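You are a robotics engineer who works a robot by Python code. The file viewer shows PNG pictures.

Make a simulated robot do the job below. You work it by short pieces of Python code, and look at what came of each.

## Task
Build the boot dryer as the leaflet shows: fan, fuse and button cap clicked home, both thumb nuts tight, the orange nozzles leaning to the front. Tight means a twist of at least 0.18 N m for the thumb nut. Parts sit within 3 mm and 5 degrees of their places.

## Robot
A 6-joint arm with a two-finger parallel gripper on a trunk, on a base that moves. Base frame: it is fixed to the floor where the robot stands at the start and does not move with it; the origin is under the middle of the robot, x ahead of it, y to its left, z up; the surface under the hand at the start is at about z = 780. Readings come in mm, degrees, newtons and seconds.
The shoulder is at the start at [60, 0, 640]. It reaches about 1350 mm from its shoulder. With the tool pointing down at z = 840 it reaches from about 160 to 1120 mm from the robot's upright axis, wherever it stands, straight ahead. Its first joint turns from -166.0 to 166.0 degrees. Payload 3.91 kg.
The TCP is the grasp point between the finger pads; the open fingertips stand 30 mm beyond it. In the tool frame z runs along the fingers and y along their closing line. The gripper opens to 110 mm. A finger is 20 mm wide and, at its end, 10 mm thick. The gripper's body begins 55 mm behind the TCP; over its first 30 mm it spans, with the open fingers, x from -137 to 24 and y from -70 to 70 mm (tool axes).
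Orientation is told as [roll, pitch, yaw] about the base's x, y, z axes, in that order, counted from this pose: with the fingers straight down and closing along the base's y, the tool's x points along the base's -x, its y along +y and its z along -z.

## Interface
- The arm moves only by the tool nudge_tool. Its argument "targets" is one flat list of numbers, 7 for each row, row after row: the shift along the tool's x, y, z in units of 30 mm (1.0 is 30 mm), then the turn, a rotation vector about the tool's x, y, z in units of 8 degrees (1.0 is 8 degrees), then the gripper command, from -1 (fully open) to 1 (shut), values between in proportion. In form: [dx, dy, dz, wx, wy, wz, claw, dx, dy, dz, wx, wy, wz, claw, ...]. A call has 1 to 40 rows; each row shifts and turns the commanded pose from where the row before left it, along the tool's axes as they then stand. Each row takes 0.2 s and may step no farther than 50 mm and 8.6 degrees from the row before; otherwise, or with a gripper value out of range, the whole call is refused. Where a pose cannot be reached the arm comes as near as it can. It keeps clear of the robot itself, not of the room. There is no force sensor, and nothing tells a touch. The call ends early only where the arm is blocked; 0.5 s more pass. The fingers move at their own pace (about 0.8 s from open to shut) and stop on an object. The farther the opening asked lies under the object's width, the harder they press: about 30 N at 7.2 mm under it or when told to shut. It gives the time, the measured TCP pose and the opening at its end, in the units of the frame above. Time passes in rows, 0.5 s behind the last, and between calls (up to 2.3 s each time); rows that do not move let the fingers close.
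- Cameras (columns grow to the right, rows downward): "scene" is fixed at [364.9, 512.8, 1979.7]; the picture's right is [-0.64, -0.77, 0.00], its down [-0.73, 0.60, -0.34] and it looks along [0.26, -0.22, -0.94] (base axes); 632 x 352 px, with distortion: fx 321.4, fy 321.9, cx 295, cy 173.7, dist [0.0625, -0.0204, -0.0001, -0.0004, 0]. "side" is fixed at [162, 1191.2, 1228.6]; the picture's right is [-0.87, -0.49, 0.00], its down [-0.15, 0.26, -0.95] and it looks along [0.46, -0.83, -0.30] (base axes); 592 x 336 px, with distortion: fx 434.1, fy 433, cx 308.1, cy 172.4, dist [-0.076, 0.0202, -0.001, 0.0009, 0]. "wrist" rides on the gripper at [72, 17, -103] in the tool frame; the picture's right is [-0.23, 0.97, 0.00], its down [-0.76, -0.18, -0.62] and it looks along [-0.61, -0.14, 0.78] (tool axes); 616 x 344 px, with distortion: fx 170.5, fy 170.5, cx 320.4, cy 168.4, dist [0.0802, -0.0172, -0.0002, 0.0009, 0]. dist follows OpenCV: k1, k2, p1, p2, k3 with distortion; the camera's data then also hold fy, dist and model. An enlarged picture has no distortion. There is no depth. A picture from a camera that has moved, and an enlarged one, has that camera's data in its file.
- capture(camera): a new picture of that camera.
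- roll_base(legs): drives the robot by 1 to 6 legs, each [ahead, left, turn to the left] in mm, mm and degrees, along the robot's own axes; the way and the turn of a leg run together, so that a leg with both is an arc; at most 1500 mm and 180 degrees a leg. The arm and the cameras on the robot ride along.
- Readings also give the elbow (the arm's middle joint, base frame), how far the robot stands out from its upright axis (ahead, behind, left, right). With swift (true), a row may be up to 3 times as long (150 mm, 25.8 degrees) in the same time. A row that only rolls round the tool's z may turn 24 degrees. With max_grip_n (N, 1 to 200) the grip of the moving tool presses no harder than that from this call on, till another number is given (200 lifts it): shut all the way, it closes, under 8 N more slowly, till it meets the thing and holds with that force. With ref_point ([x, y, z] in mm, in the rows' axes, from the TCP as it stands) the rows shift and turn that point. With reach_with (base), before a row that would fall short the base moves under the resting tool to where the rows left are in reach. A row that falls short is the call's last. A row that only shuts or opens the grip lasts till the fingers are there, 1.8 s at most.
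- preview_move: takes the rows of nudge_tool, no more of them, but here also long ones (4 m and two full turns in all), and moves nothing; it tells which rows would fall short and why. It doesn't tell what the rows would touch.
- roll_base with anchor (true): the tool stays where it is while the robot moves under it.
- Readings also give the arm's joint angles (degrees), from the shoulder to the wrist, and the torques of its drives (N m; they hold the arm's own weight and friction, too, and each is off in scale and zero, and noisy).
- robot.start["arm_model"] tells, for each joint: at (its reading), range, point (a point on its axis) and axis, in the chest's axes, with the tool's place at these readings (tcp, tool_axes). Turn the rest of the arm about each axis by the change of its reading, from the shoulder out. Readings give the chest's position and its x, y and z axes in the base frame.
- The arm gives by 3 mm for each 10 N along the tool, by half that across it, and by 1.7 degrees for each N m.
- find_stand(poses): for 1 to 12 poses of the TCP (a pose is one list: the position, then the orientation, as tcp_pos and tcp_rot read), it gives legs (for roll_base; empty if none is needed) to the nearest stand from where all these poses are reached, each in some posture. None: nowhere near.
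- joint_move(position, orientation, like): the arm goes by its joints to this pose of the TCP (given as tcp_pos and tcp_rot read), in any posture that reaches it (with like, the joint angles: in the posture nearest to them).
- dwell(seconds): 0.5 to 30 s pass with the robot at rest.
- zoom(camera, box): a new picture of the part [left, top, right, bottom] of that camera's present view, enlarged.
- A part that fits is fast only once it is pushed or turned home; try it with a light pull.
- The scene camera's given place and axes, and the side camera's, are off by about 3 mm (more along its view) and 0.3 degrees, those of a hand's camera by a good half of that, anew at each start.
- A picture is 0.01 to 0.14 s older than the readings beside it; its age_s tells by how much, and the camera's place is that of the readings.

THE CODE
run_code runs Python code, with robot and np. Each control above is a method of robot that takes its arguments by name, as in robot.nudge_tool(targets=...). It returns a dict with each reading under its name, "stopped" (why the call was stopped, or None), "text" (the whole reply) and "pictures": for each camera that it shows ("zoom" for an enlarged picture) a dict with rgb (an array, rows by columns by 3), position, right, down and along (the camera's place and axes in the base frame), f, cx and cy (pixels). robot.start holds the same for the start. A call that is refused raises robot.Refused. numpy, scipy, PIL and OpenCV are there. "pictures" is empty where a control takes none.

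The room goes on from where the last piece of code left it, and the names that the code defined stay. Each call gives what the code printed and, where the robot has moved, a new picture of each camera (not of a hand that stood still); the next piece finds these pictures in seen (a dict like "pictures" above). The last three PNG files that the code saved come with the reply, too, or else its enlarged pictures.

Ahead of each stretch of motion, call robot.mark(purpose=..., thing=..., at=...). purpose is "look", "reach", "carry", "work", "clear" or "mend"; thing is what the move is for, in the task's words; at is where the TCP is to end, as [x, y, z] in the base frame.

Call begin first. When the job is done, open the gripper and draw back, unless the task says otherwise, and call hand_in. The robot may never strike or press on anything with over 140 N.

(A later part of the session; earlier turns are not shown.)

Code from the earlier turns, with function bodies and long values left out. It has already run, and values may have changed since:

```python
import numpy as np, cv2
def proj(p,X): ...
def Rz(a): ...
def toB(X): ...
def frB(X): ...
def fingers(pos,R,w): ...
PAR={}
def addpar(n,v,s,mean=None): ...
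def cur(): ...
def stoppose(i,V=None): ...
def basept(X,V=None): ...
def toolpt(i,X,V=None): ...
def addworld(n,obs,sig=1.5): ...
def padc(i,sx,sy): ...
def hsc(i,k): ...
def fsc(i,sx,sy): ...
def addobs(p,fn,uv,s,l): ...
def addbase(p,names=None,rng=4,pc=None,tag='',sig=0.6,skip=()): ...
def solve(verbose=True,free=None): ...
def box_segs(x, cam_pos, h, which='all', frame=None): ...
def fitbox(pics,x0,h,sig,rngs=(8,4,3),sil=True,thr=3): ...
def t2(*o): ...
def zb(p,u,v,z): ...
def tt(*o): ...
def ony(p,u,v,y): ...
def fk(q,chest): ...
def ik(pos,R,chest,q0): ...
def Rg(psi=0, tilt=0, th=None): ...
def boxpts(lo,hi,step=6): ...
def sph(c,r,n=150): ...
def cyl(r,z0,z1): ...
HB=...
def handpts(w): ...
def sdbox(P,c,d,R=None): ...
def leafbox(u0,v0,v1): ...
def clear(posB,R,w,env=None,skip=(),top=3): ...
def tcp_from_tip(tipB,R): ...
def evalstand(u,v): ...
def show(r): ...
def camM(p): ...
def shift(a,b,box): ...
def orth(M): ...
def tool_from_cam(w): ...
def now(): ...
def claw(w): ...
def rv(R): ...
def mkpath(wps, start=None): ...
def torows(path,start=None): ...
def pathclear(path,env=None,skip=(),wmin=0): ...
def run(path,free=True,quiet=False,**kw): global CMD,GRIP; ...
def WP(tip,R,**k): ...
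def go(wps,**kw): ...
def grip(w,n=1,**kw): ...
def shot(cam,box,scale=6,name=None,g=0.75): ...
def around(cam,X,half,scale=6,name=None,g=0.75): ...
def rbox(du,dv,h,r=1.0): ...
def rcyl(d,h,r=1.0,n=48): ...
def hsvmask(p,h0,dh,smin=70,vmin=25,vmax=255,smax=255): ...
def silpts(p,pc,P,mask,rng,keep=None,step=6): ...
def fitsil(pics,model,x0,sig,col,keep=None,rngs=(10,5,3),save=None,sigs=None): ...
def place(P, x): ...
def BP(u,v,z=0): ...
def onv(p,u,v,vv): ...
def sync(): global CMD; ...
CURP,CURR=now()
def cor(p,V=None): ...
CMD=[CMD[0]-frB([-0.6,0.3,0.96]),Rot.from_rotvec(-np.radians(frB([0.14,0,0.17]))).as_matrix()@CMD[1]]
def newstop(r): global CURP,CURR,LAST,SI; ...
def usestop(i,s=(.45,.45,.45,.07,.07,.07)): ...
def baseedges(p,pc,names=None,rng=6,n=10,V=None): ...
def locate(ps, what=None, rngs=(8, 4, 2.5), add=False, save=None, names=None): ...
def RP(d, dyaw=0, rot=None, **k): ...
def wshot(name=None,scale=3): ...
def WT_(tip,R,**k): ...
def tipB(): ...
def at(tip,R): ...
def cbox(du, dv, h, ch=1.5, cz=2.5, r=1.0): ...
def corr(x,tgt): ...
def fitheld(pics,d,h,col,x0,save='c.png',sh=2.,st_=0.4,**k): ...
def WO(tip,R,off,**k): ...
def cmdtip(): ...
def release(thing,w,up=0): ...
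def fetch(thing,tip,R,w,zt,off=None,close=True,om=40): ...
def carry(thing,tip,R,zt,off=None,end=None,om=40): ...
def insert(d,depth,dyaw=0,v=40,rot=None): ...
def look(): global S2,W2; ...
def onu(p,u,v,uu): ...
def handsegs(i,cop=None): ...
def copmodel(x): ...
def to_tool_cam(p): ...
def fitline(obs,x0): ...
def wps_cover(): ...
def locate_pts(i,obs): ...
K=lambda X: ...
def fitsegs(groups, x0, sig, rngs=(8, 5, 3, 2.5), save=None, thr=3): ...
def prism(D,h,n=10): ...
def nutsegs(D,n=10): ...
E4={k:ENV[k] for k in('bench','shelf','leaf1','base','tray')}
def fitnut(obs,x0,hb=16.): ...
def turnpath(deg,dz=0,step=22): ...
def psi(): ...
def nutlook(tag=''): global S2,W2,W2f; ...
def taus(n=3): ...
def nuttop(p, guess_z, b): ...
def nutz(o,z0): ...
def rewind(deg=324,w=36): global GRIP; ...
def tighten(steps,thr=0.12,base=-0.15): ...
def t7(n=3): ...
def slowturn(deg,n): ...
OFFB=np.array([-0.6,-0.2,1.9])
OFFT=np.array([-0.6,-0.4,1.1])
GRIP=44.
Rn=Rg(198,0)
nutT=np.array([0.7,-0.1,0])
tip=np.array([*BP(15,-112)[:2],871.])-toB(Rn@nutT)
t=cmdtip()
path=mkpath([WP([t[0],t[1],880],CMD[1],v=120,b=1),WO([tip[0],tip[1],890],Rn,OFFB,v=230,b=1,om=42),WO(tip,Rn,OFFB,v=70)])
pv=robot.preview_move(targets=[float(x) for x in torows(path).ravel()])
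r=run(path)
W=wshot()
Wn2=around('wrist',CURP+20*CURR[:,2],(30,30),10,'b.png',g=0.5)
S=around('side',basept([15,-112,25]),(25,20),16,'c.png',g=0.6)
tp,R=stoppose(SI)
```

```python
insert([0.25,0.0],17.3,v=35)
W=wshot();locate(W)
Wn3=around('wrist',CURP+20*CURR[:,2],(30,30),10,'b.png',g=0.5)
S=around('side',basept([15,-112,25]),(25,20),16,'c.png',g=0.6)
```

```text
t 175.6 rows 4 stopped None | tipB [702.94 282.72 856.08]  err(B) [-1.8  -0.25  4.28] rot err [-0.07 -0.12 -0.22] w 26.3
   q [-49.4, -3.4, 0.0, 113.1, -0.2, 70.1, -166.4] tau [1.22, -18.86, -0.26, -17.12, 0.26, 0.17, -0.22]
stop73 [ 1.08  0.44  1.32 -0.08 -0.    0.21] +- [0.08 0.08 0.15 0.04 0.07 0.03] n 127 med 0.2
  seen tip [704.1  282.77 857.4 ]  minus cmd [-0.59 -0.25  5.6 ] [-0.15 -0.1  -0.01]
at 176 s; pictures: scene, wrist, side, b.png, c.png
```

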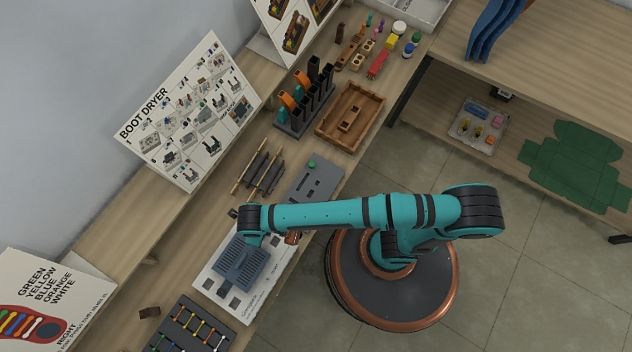

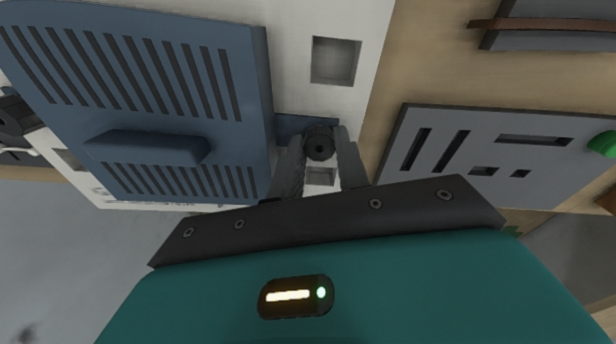

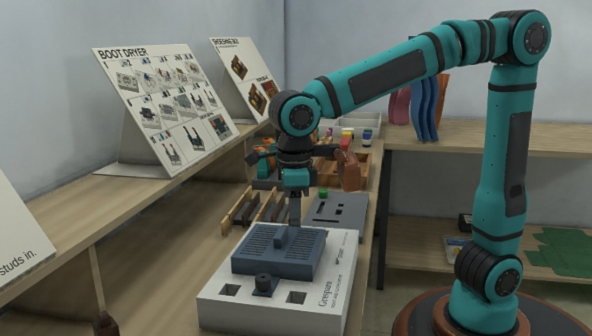

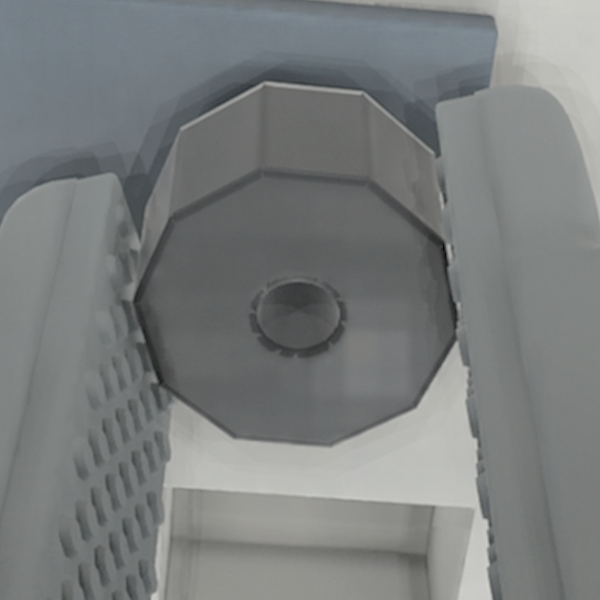

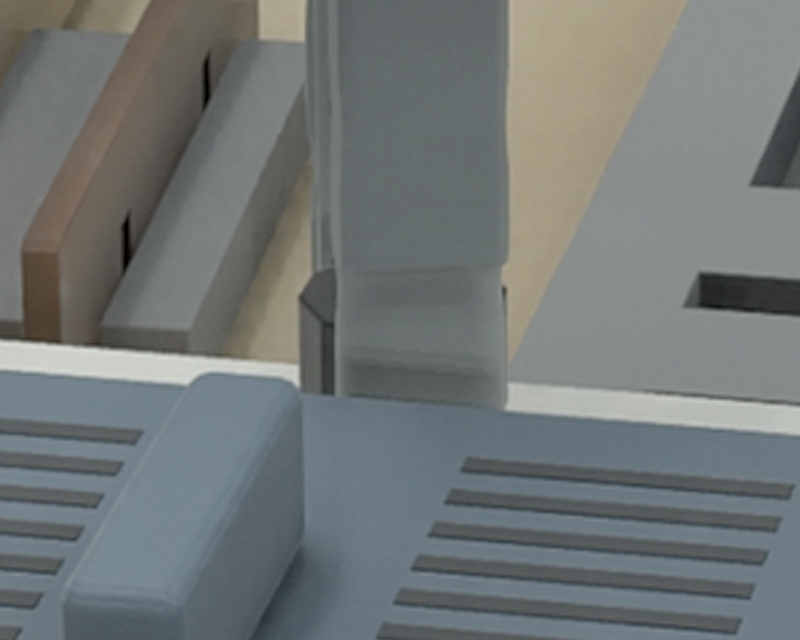

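```python
def turnabout(deg,dz,c):
    p=turnpath(deg,dz);c=np.array(c,float)
    return [(a+CMD[1]@c-R_@c,R_,w) for a,R_,w in p]
p=turnabout(328,0.3,nutT)
print(pathclear(p,E4,wmin=26))
robot.mark(purpose='work',thing='thumb nut',at=p[-1][0].round(1).tolist())
r=run(p)
print(r['text'].split('\n')[7])
```

```text
[(8.0, 'fingers', 'studR'), (9.5, 'fingers', 'base'), (9.5, 'fingers', 'cover'), (28.2, 'copper', 'handle')]
t 179.2 rows 16 stopped None | tipB [703.76 282.9  856.15]  err(B) [-1.22  0.12  4.65] rot err [ 0.09 -0.07  0.05] w 26.3
   q [-49.3, -3.4, 0.0, 113.2, 0.0, 69.9, 161.2] tau [3.85, -19.36, 0.14, -18.13, -0.58, 0.13, -0.16]
joints allow a turn about the tool's z of: [10.0, -330.0]
at 179 s; pictures: scene, wrist, side
```

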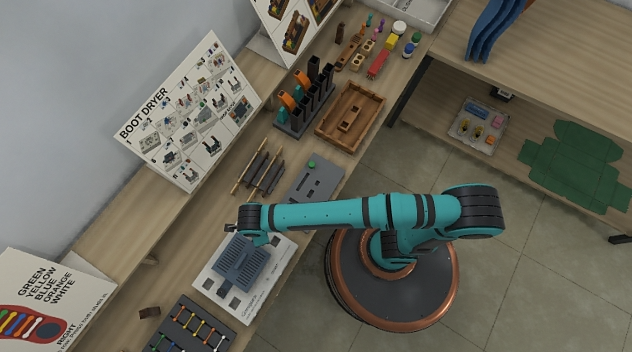

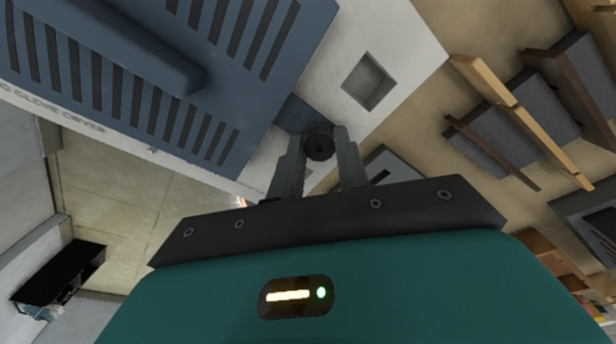

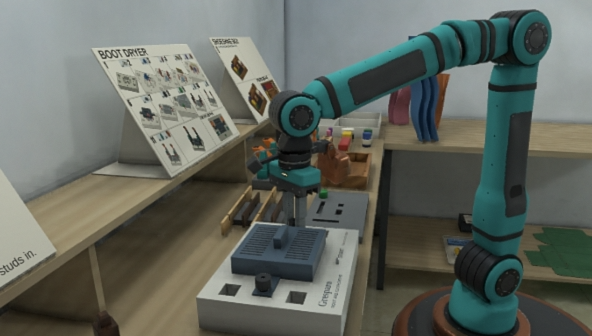

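```python
W=wshot();locate(W)
Wn4=around('wrist',CURP+20*CURR[:,2],(30,30),10,'b.png',g=0.5)
S=around('side',basept([15,-112,25]),(25,20),16,'c.png',g=0.6)
print(cmdtip(),psi())
```

```text
stop74 [ 0.54 -0.1   0.28 -0.03 -0.08  0.08] +- [0.1  0.12 0.18 0.07 0.07 0.06] n 96 med 0.12
  seen tip [704.28 282.61 856.43]  minus cmd [-0.67 -0.11  4.93] [ 0.04 -0.14  0.13]
[704.9 282.7 851.5] -129.99999999999974
at 179 s; pictures: b.png, c.png
```

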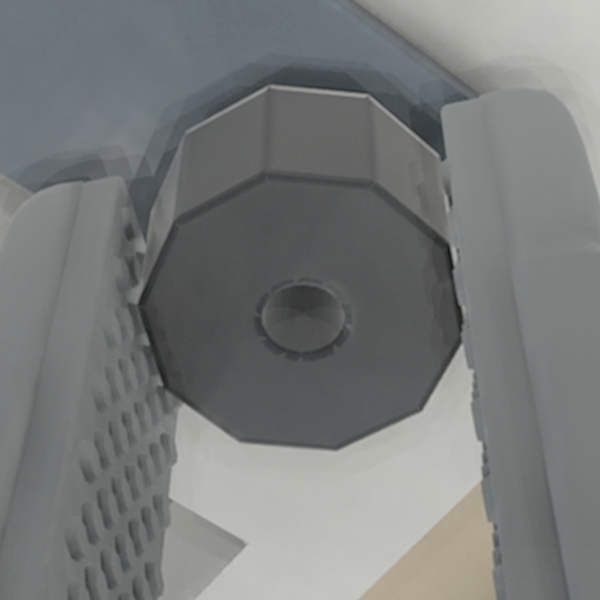

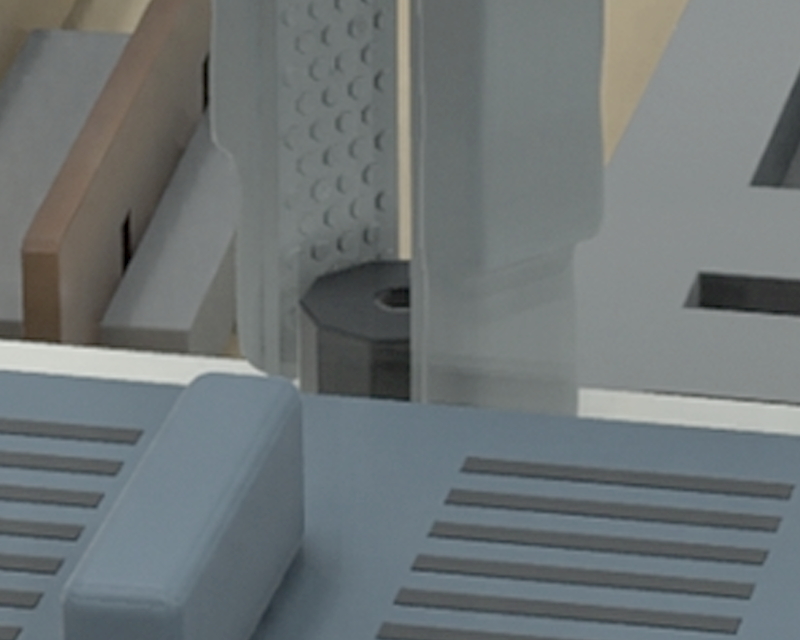

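```python
def rewind2(deg=324,w=36,d=(0,0,0),**kw):
    global GRIP
    p=[(CMD[0],CMD[1],w)];GRIP=w
    q=turnpath(-deg,step=23.5);n=len(q)
    p+=[(a+frB(d)*(i+1)/n,R_,w_) for i,(a,R_,w_) in enumerate(q)]
    p+=[(p[-1][0],p[-1][1],w)]*1+[(p[-1][0],p[-1][1],0)]*2
    return run(p,**kw)
robot.mark(purpose='work',thing='thumb nut',at=(CMD[0]+[0,0,0.5]).round(1).tolist())
r=rewind2(324,36,(0.2,0.4,1.0))
if not r['stopped'] and 25<r['width']<28:
    r=run(turnpath(324,0.9))
    W=wshot();locate(W)
    Wn4=around('wrist',CURP+20*CURR[:,2],(30,30),10,'b.png',g=0.5)
    S=around('side',basept([15,-112,25]),(25,20),16,'c.png',g=0.6)
```

```text
t 184.1 rows 19 stopped None | tipB [704.15 282.4  855.17]  err(B) [-0.99 -0.71  2.67] rot err [-0.03  0.02  0.1 ] w 25.7
   q [-49.3, -3.3, 0.0, 113.2, 0.0, 70.1, -162.8] tau [2.04, -23.45, 0.11, -20.05, -0.59, 0.8, -0.18]
t 187.8 rows 16 stopped None | tipB [705.05 283.25 854.74]  err(B) [-0.16  0.08  3.14] rot err [ 0.09 -0.12 -0.13] w 25.7
   q [-49.3, -3.4, 0.0, 113.3, 0.0, 69.7, 161.4] tau [2.45, -22.38, 0.07, -18.56, -0.71, 0.73, -0.16]
stop76 [-0.48 -0.59  0.27  0.01 -0.04  0.14] +- [0.09 0.12 0.18 0.07 0.07 0.06] n 96 med 0.16
  seen tip [704.43 282.84 855.01]  minus cmd [-0.72 -0.29  3.41] [ 0.08 -0.16  0.01]
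at 188 s; pictures: scene, wrist, side, b.png, c.png
```

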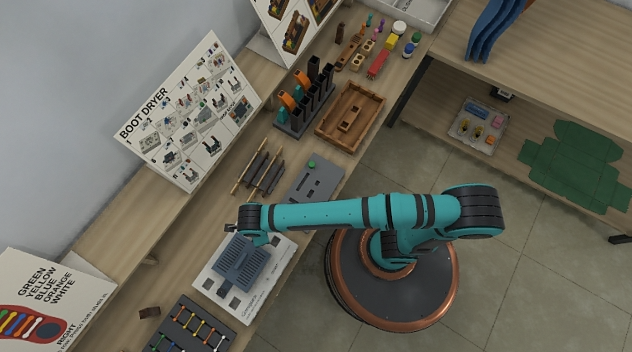

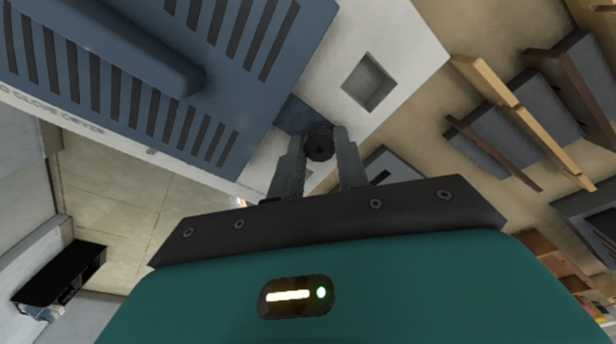

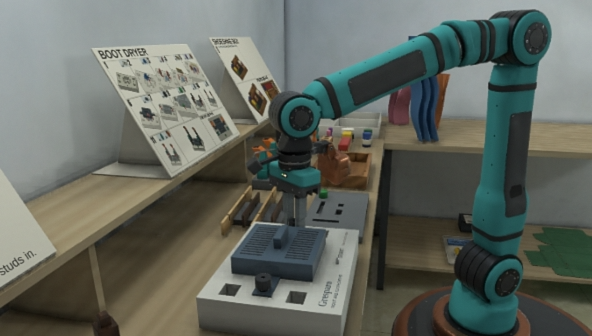

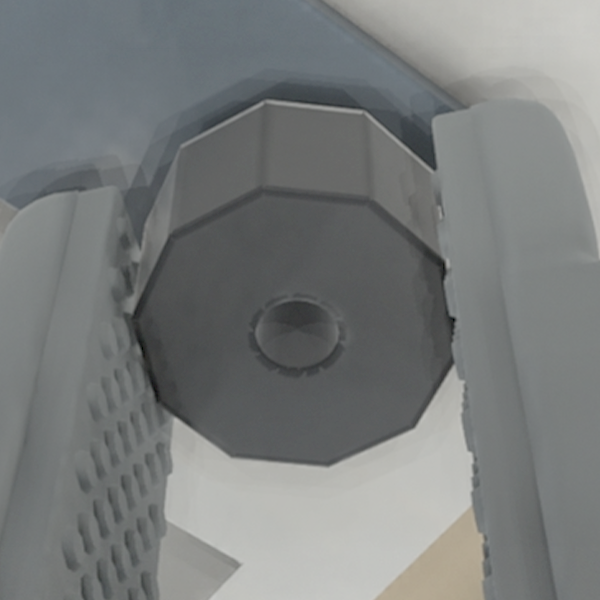

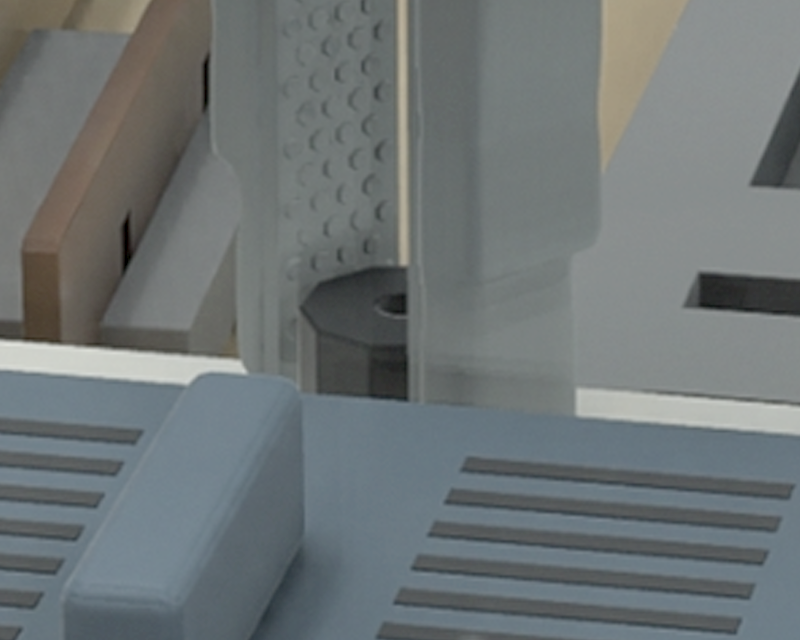

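```python
r=rewind2(324,36,(0,0,0))
if not r['stopped'] and 25<r['width']<28:
    r=run(turnpath(324,0.9))
    W=wshot();locate(W)
    Wn4=around('wrist',CURP+20*CURR[:,2],(30,30),10,'b.png',g=0.5)
    S=around('side',basept([15,-112,25]),(25,20),16,'c.png',g=0.6)
```

```text
t 192.9 rows 19 stopped None | tipB [703.91 283.43 854.46]  err(B) [-1.24  0.36  2.86] rot err [-0.11 -0.   -0.35] w 24.3
   q [-49.4, -3.3, 0.0, 113.2, -0.1, 70.0, -162.3] tau [0.28, -20.79, -0.1, -19.75, 0.47, -0.09, -0.17]
at 193 s; pictures: scene, wrist, side
```

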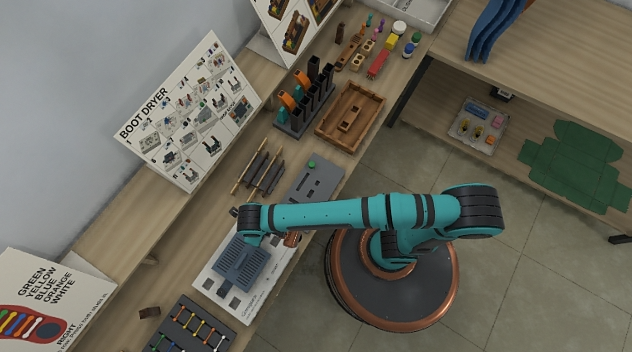

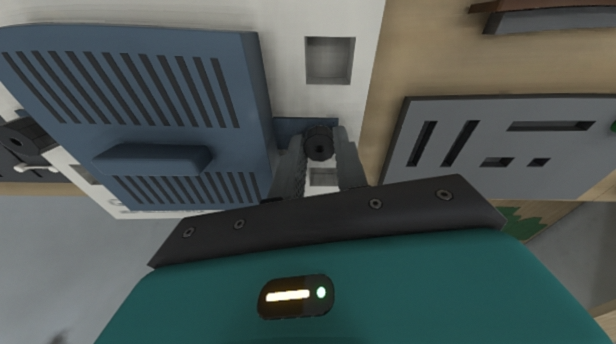

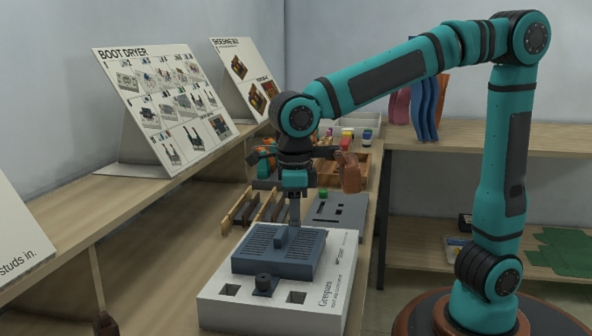

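```python
W=wshot();locate(W)
Wn4=around('wrist',CURP+20*CURR[:,2],(30,30),10,'b.png',g=0.5)
S=around('side',basept([15,-112,25]),(25,20),16,'c.png',g=0.6)
r=robot.capture(camera='wrist');print(r['text'][:400])
```

```text
stop77 [ 0.22 -0.49  0.98 -0.04 -0.03  0.13] +- [0.08 0.07 0.14 0.05 0.08 0.04] n 114 med 0.15
  seen tip [703.98 282.87 855.44]  minus cmd [-1.17 -0.26  3.84] [-0.16 -0.02 -0.21]
taken
at 193 s; pictures: b.png, c.png
```

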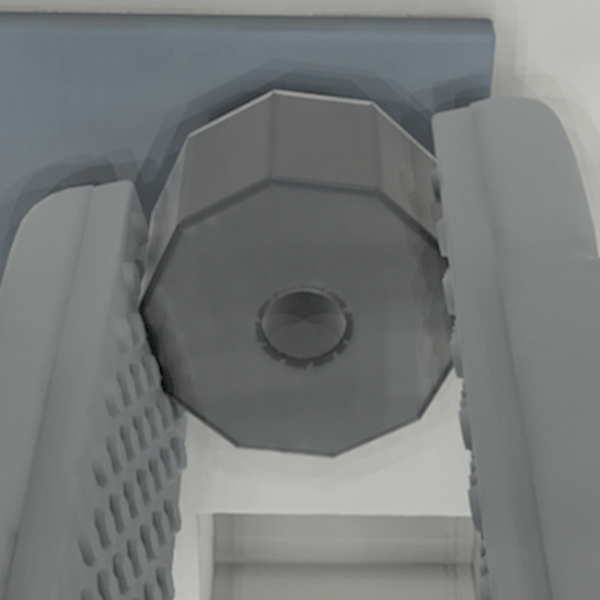

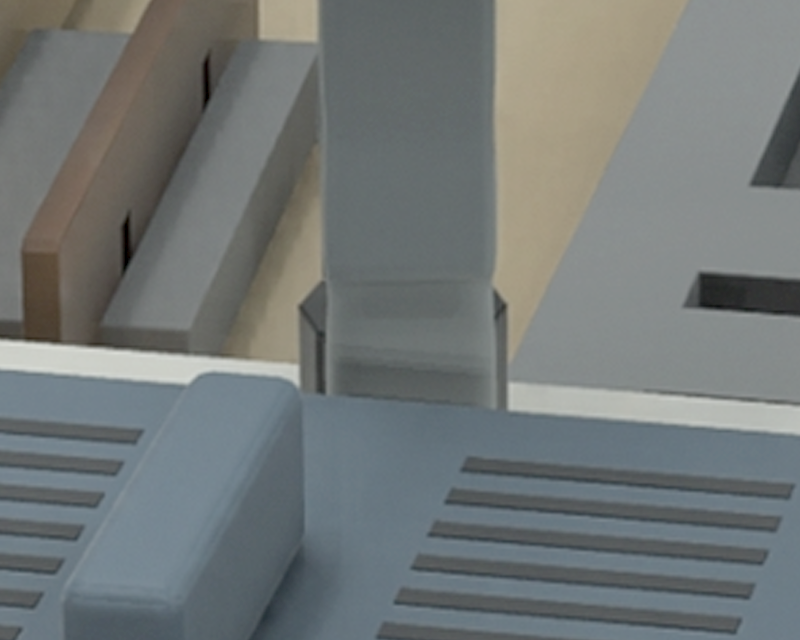

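```python
r=run(turnpath(324,0.9))
W=wshot();locate(W)
Wn4=around('wrist',CURP+20*CURR[:,2],(30,30),10,'b.png',g=0.5)
S=around('side',basept([15,-112,25]),(25,20),16,'c.png',g=0.6)
```

```text
t 196.8 rows 16 stopped None | tipB [705.05 283.24 853.84]  err(B) [-0.21  0.16  3.14] rot err [-0.09 -0.2  -0.13] w 24.3
   q [-49.4, -3.3, 0.0, 113.4, -0.2, 69.7, 161.5] tau [0.06, -21.04, 0.18, -20.26, 0.17, -0.1, -0.17]
stop78 [-0.6  -0.79  0.67 -0.04 -0.04  0.17] +- [0.1  0.12 0.18 0.07 0.07 0.06] n 94 med 0.18
  seen tip [704.24 282.65 854.51]  minus cmd [-0.91 -0.48  3.81] [-0.14 -0.23  0.04]
at 197 s; pictures: scene, wrist, side, b.png, c.png
```

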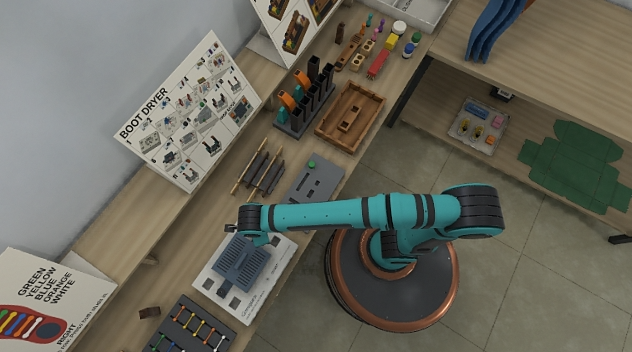

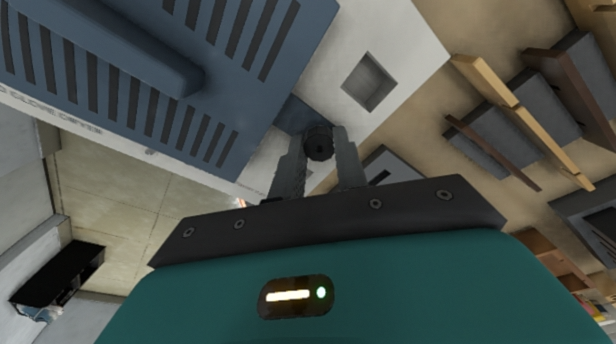

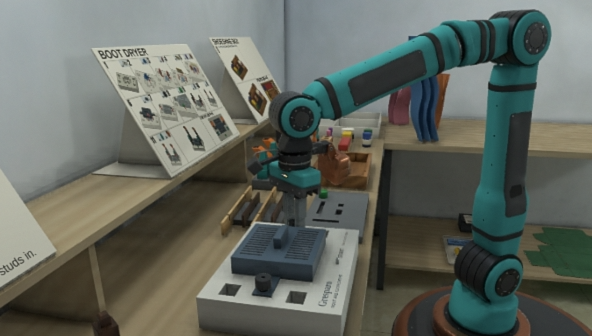

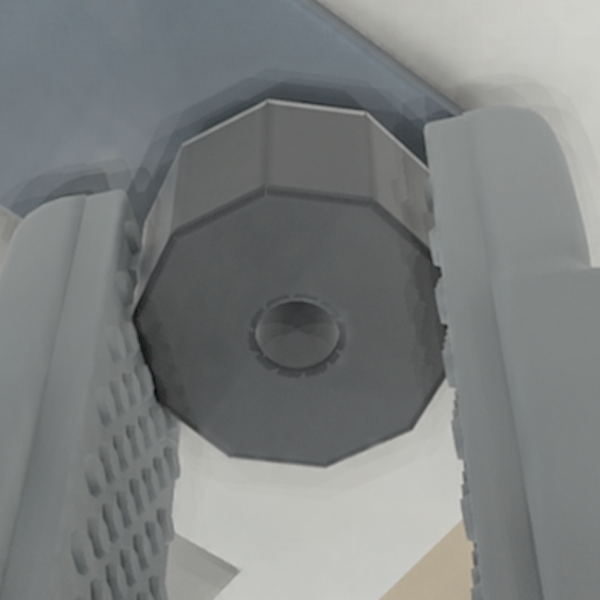

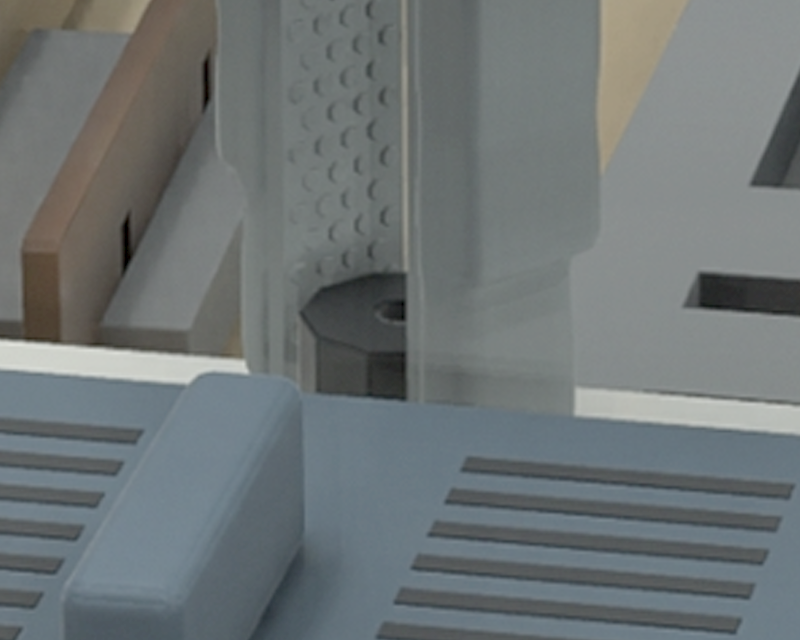

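```python
r=rewind2(288,36,(0,0.1,0),max_grip_n=200)
if not r['stopped'] and 21<r['width']<28:
    r=run(turnpath(88,0.25)+[])
```

```text
t 201.2 rows 18 stopped None | tipB [704.29 282.94 852.41]  err(B) [-0.88 -0.4   1.71] rot err [ 0.22 -0.04 -0.05] w 25.7
   q [-49.2, -3.3, 0.0, 113.5, 0.2, 69.6, -126.8] tau [0.68, -22.69, 0.04, -20.92, 0.02, 0.65, -0.22]
t 202.7 rows 5 stopped None | tipB [703.83 282.16 851.88]  err(B) [-1.32 -1.05  1.43] rot err [-0.02 -0.02 -0.35] w 25.7
   q [-49.3, -3.3, 0.0, 113.5, -0.1, 69.6, -38.4] tau [0.28, -23.0, -0.26, -22.18, 0.48, -0.4, -0.15]
at 203 s; pictures: scene, wrist, side
```

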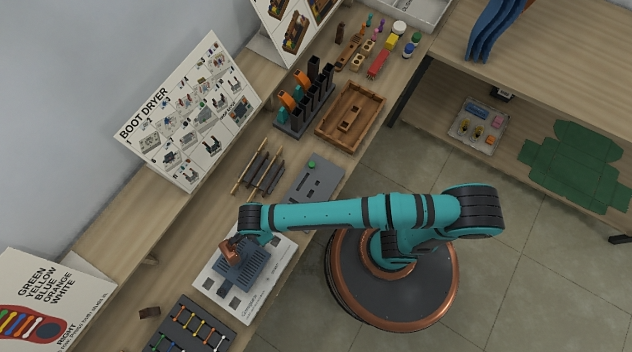

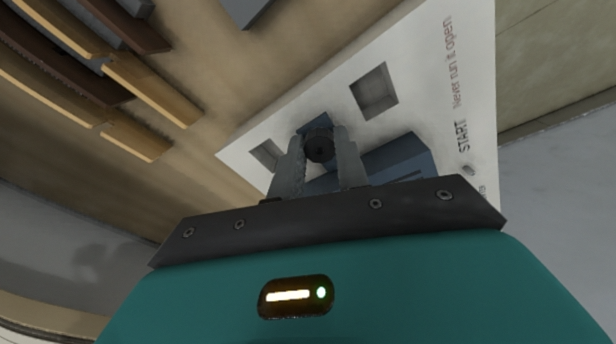

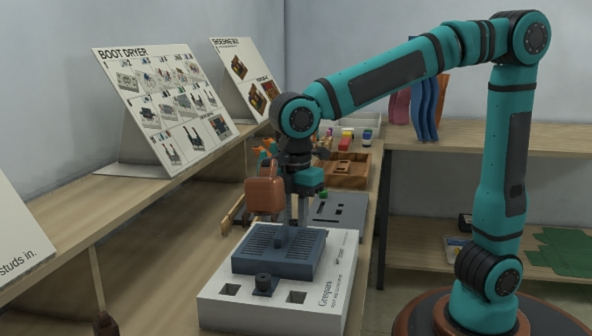

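```python
tot=1064
for k in range(6):
    r=run(slowturn(14,3));tot+=14
    print('   total',tot,'twist',round(r['joint torques'][6]+0.16,2))
    if r['stopped'] or r['joint torques'][6]>0.14: break
Wn4=around('wrist',CURP+20*CURR[:,2],(30,30),10,'b.png',g=0.5)
S=around('side',basept([15,30,10]),(85,50),7,'c.png');locate(S,'base')
```

```text
t 203.7 rows 3 stopped None | tipB [703.47 281.75 852.94]  err(B) [-1.72 -1.43  2.49] rot err [-0.08 -0.08 -0.13] w 25.7
   q [-49.3, -3.3, 0.0, 113.5, -0.2, 69.7, -24.5] tau [-0.29, -20.94, 0.15, -20.62, 0.41, -0.33, -0.12]
   total 1078 twist 0.04
t 204.8 rows 3 stopped None | tipB [704.4  281.39 852.71]  err(B) [-0.63 -1.72  2.26] rot err [-0.2   0.22 -0.33] w 25.5
   q [-49.3, -3.2, 0.0, 113.3, -0.1, 70.0, -10.3] tau [1.19, -22.97, 1.23, -22.24, 0.16, -0.69, -0.21]
   total 1092 twist -0.05
t 205.8 rows 3 stopped None | tipB [703.36 282.39 852.47]  err(B) [-1.73 -0.91  2.02] rot err [0.14 0.1  0.08] w 24.2
   q [-49.3, -3.3, 0.0, 113.5, 0.1, 69.7, 3.1] tau [0.72, -21.4, 0.59, -21.33, 0.31, -0.44, -0.02]
   total 1106 twist 0.14
t 206.8 rows 3 stopped None | tipB [703.9  283.03 851.49]  err(B) [-1.15 -0.24  1.04] rot err [0.09 0.18 0.22] w 24.2
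   q [-49.3, -3.2, 0.0, 113.4, 0.1, 69.8, 17.0] tau [-0.04, -21.4, 0.44, -20.01, 0.37, -0.28, 0.15]
   total 1120 twist 0.31
base [689.75 394.35 841.97  17.69] +- [0.04 0.09 0.05 0.02] n 197 med 0.32
at 207 s; pictures: scene, wrist, side, b.png, c.png
```

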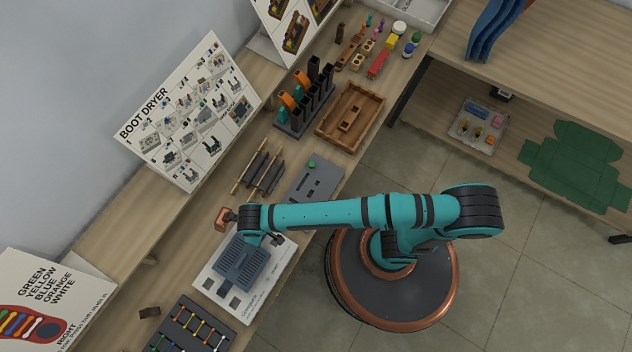

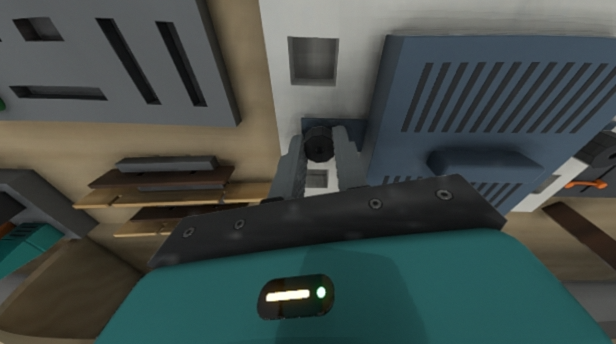

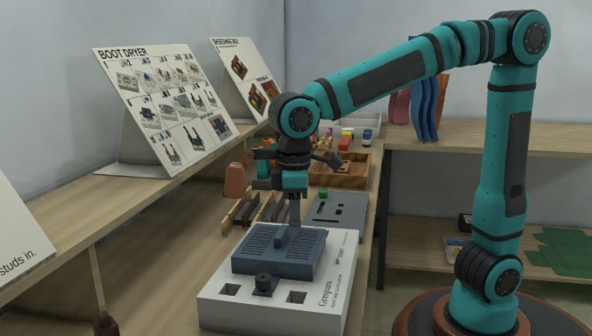

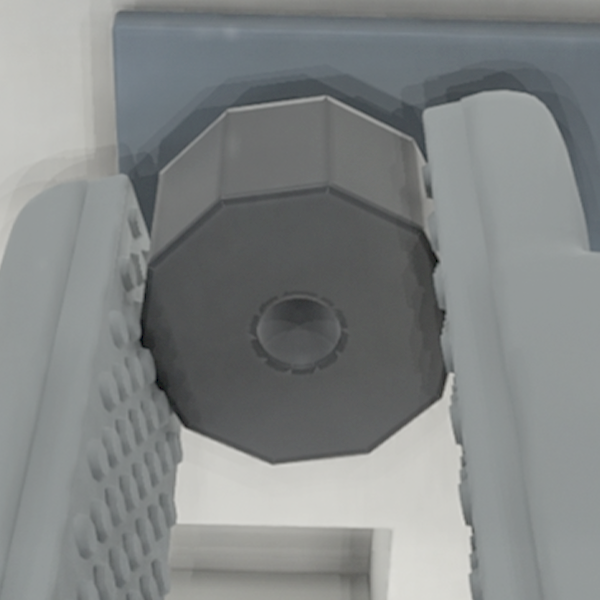

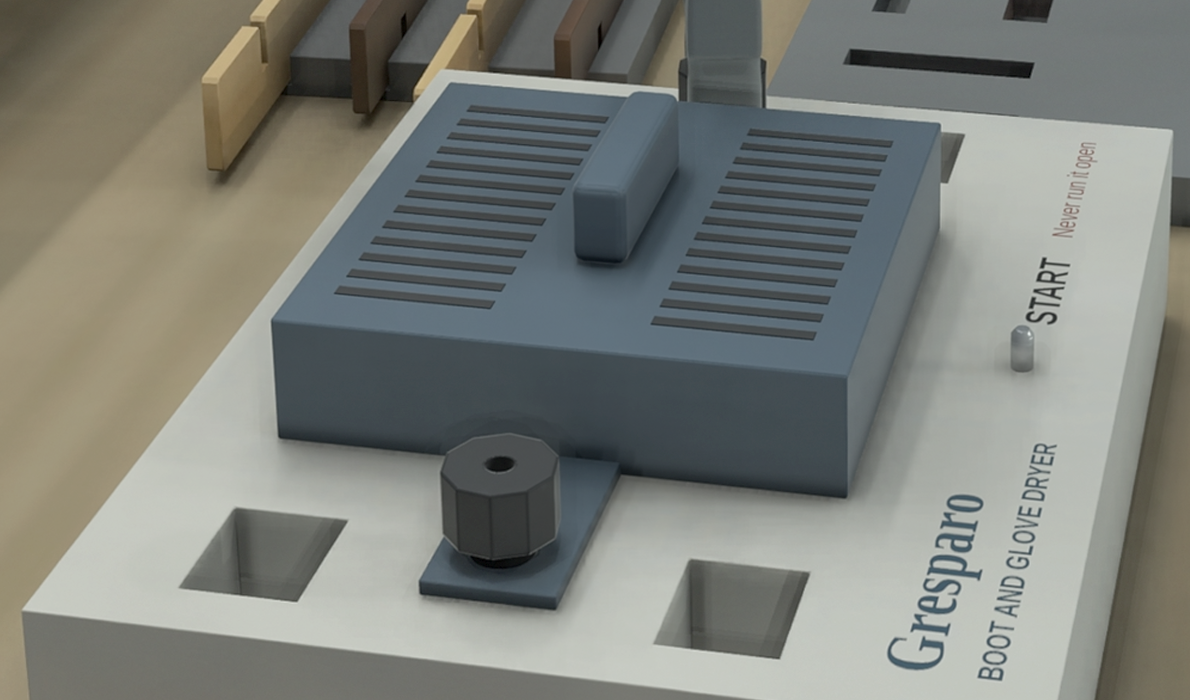

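```python
r=run(slowturn(13,3));tot+=13
print('   total',tot,'twist',round(r['joint torques'][6]+0.16,2))
Wn4=around('wrist',CURP+20*CURR[:,2],(30,30),10,'b.png',g=0.5)
S=around('side',basept([15,30,10]),(85,50),7,'c.png');locate(S,'base')
print(psi(),cmdtip())
```

```text
t 207.9 rows 3 stopped None | tipB [704.56 282.92 851.77]  err(B) [-0.47 -0.35  1.32] rot err [0.1  0.22 0.57] w 24.2
   q [-49.2, -3.2, 0.0, 113.4, 0.1, 69.9, 29.6] tau [-0.04, -21.31, 0.79, -19.94, 0.26, -0.66, 0.27]
   total 1133 twist 0.43
base [689.75 394.35 841.96  17.69] +- [0.04 0.09 0.05 0.02] n 195 med 0.33
1.000000000000167 [705.1 283.2 850.5]
at 208 s; pictures: scene, wrist, side, b.png, c.png
```

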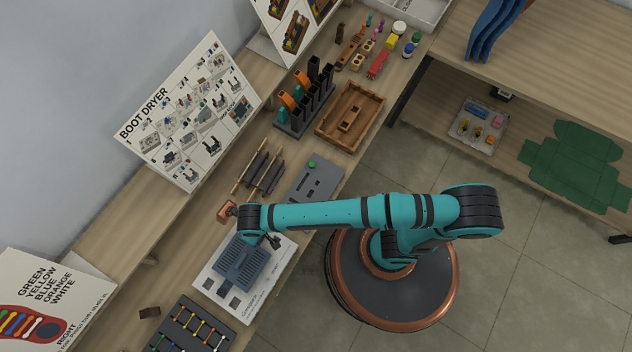

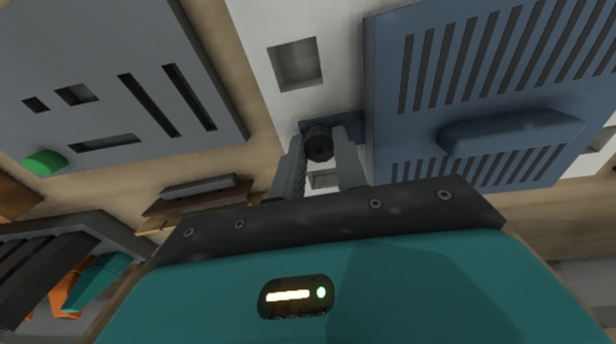

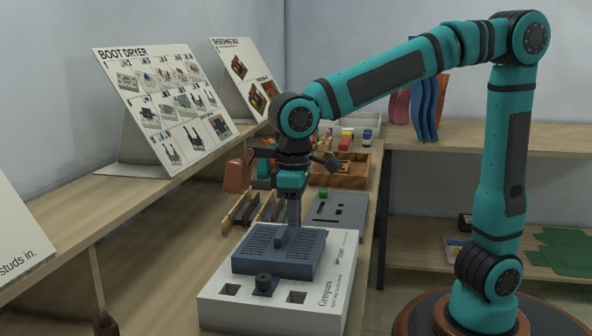

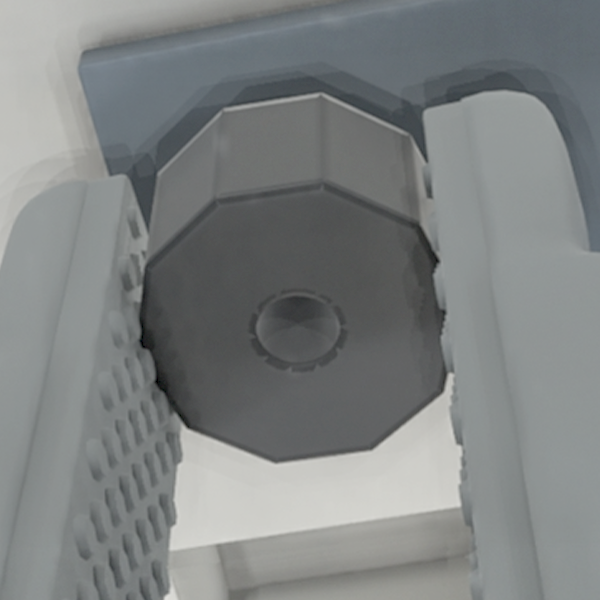

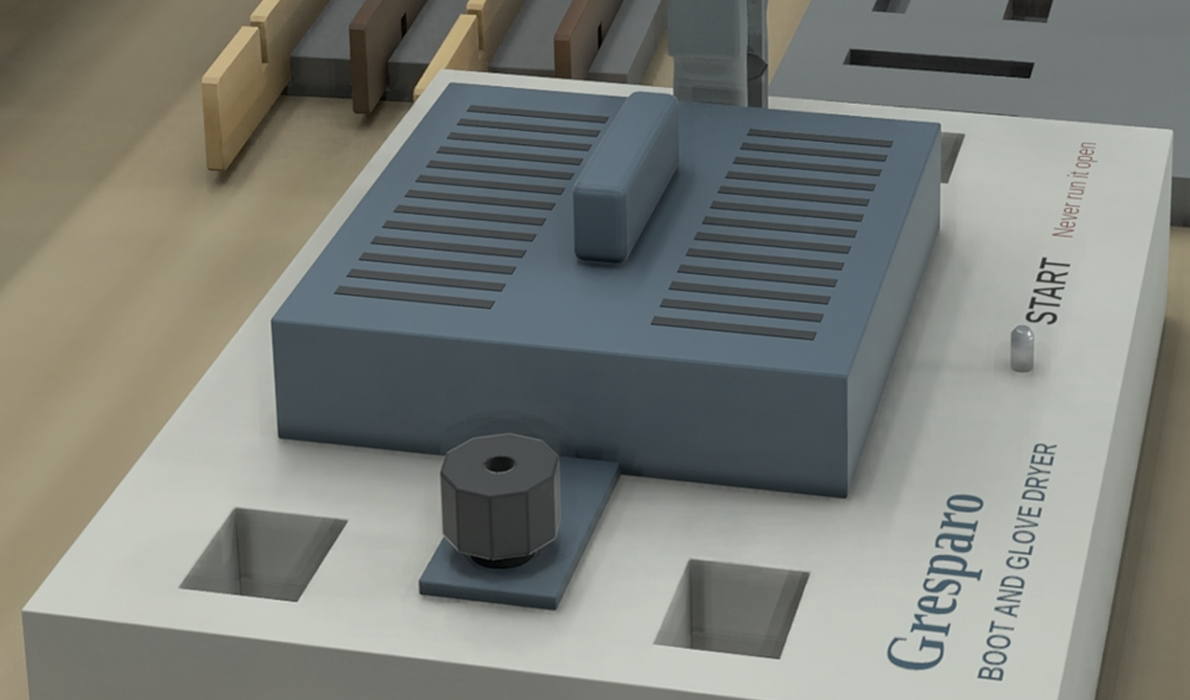

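```python
capX=frB([695.2,-48.5,810])
Sg=around('side',capX,(14,12),14);Cg=around('scene',capX,(12,12),14);Wg=around('wrist',capX,(45,30),6)
xc=fitsil([Sg,Cg],lambda x:place(rcyl(x[3],20,2.5),x[:3]),[695.2,-48.5,818,26],[3,3,1,1],'green',save='a.png')
xc2=fitsil([Wg],lambda x:place(rcyl(x[3],20,2.5),x[:3]),[695.2,-48.5,818,26],[3,3,.3,.3],'green',save='b.png')
```

```text
[695.9  -48.7  817.57  26.08] +- [0.11 0.18 0.19 0.16] [(76, 0.29), (54, 0.12)]
[694.9  -42.65 819.21  25.57] +- [0.1  0.52 0.26 0.06] [(103, 0.48)]
at 208 s; pictures: a.png, b.png
```

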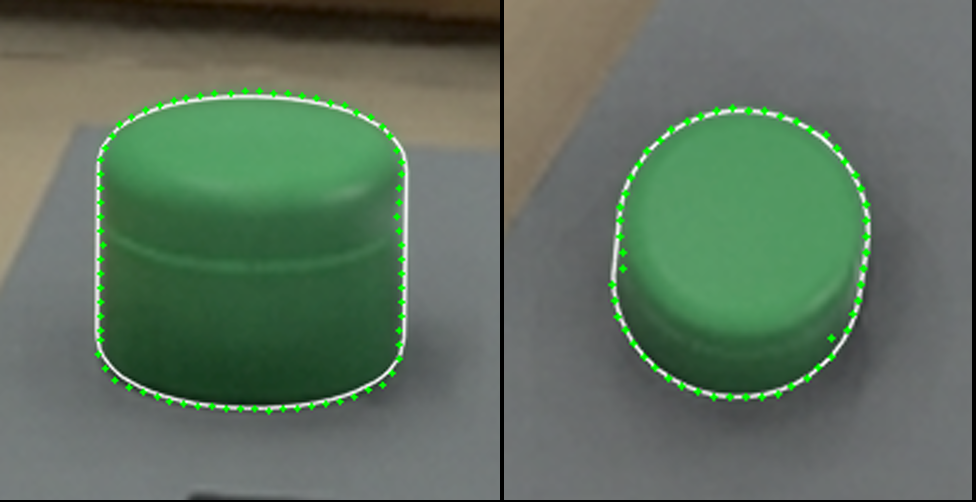

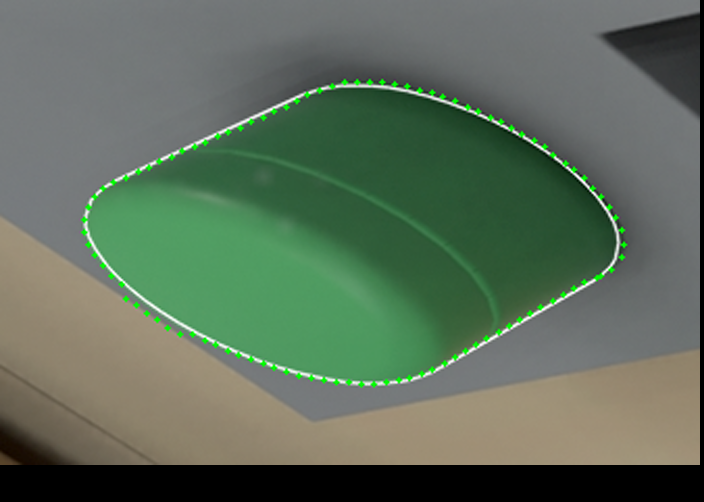

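```python
release('thumb nut',38)
Rc=Rg(0,0);tip=np.array([695.5,-48.6,803.5]);t=cmdtip()
robot.mark(purpose='reach',thing='button cap',at=at(tip,Rc))
path=mkpath([WP([t[0],t[1],888],CMD[1],v=120,b=1),WO([tip[0],tip[1],862],Rc,OFFT,v=220,b=0.8,w=48),WO(tip,Rc,OFFT,v=75)])
E4['nutR']=(np.array([704.3,282.5,857.]),np.array([27,27,24.]),E4['nutL'][2])
print(pathclear(path,E4))
r=run(path)
Wg=around('wrist',CURP+25*CURR[:,2],(50,40),8,'a.png',g=0.6)
Sg=around('side',capX,(24,18),14,'b.png',g=0.6)
```

```text
t 208.4 rows 1 stopped None | tipB [704.68 282.65 851.9 ]  err(B) [-0.28 -0.58  1.45] rot err [ 0.01  0.34 -0.48] w 38.1
[(4.6, 'fingers', 'nutR'), (4.9, 'fingers', 'tray'), (12.1, 'fingers', 'cover'), (16.1, 'fingers', 'studR')]
t 212.7 rows 16 stopped None | tipB [694.04 -48.66 804.44]  err(B) [-2.19 -0.36  2.04] rot err [-0.19 -0.24 -0.12] w 47.4
   q [-12.0, -10.3, 0.0, 125.4, -0.1, 64.5, -5.9] tau [0.35, -15.27, 0.67, -19.56, 0.38, -0.05, -0.19]
at 213 s; pictures: scene, wrist, side, a.png, b.png
```

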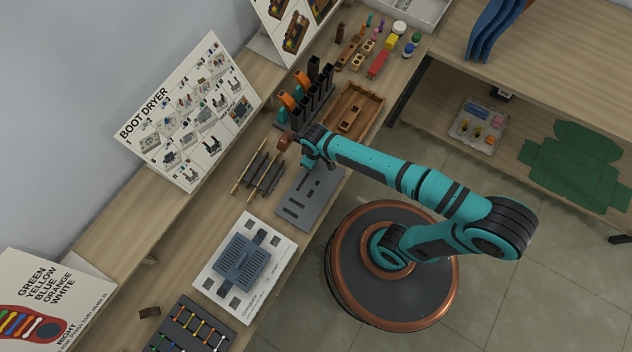

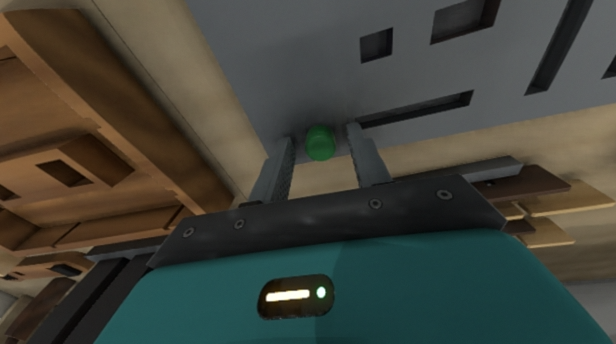

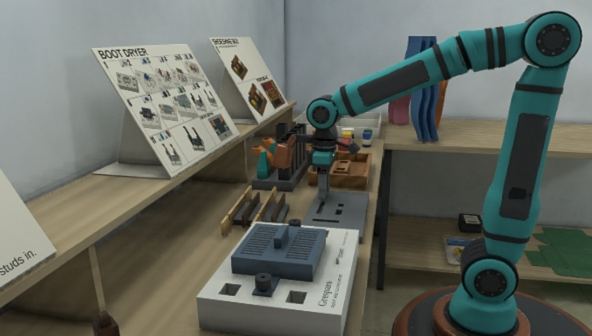

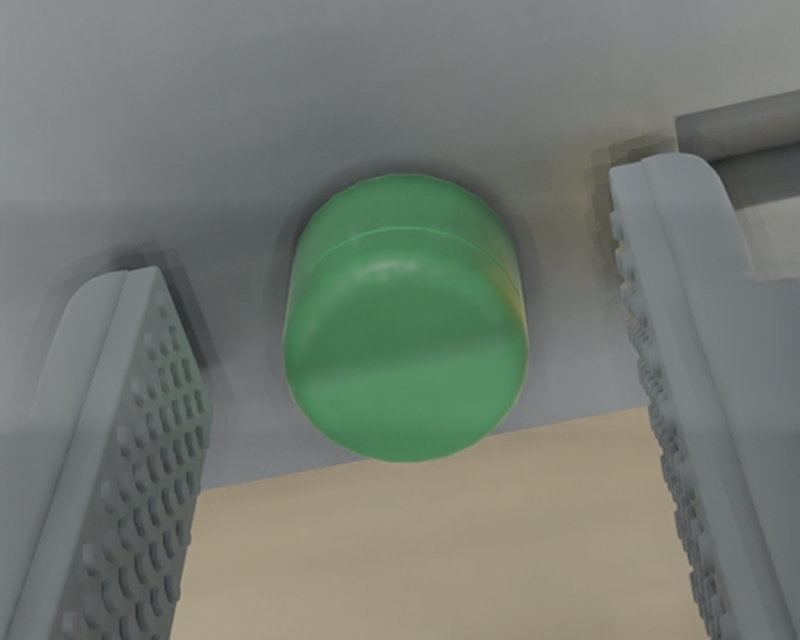

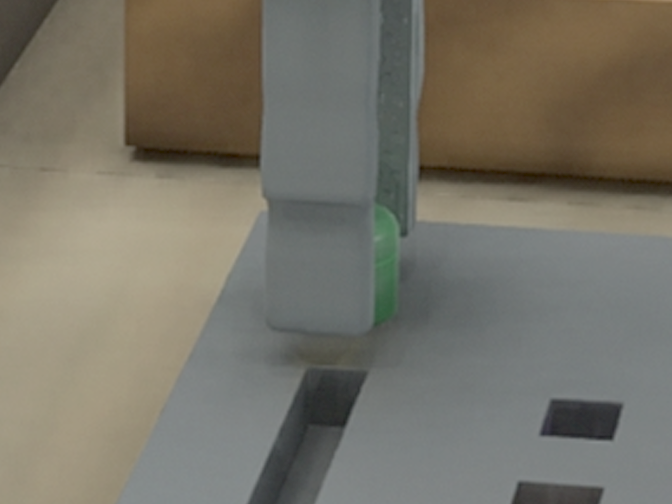

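```python
xc2=fitsil([Wg],lambda x:place(rcyl(x[3],20,2.5),x[:3]),[695.2,-48.5,818,26],[3,3,1,.2],'green')
tp,R=stoppose(SI);print('cap in tool',R.T@(frB(xc2[:3])-tp))
Sb=around('side',basept([15,30,10]),(85,50),7,'c.png');locate(Sb,'base')
Cb=around('scene',basept([0,0,10]),(65,65),7,'b.png');locate(Cb,'base')
print(PAR['base'][0]);locate([Sb,Cb],'base',add=True);print(PAR['base'][0])
r=grip(0,max_grip_n=30)
Wg=around('wrist',CURP+25*CURR[:,2],(50,40),8,'a.png',g=0.6)
xc2=fitsil([Wg],lambda x:place(rcyl(x[3],20,2.5),x[:3]),[695.2,-48.5,818,26],[3,3,1,.2],'green')
tp,R=stoppose(SI);print('cap in tool',R.T@(frB(xc2[:3])-tp))
```

```text
[694.68 -48.25 818.14  25.87] +- [0.38 0.11 0.65 0.16] [(132, 0.15)]
cap in tool [-0.7  0.4 16.3]
base [689.75 394.34 841.97  17.69] +- [0.04 0.09 0.05 0.02] n 197 med 0.34
base [689.71 394.38 842.    17.68] +- [0.04 0.04 0.05 0.02] n 280 med 0.13
[690.  395.2 842.   17.9]
base [689.73 394.37 841.98  17.68] +- [0.03 0.04 0.03 0.01] n 477 med 0.19
[689.7 394.4 842.   17.7]
t 213.4 rows 1 stopped None | tipB [693.94 -49.21 804.9 ]  err(B) [-2.27 -0.92  2.5 ] rot err [-0.18 -0.21 -0.12] w 24.5
   q [-11.9, -10.3, 0.0, 125.4, -0.1, 64.6, -6.0] tau [-0.84, -14.63, 0.37, -19.35, 0.38, -0.2, -0.12]
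[694.7  -49.14 818.78  26.07] +- [0.37 0.11 0.63 0.16] [(105, 0.08)]
cap in tool [-0.8  0.  16.1]
at 213 s; pictures: scene, wrist, side, c.png, b.png, a.png
```

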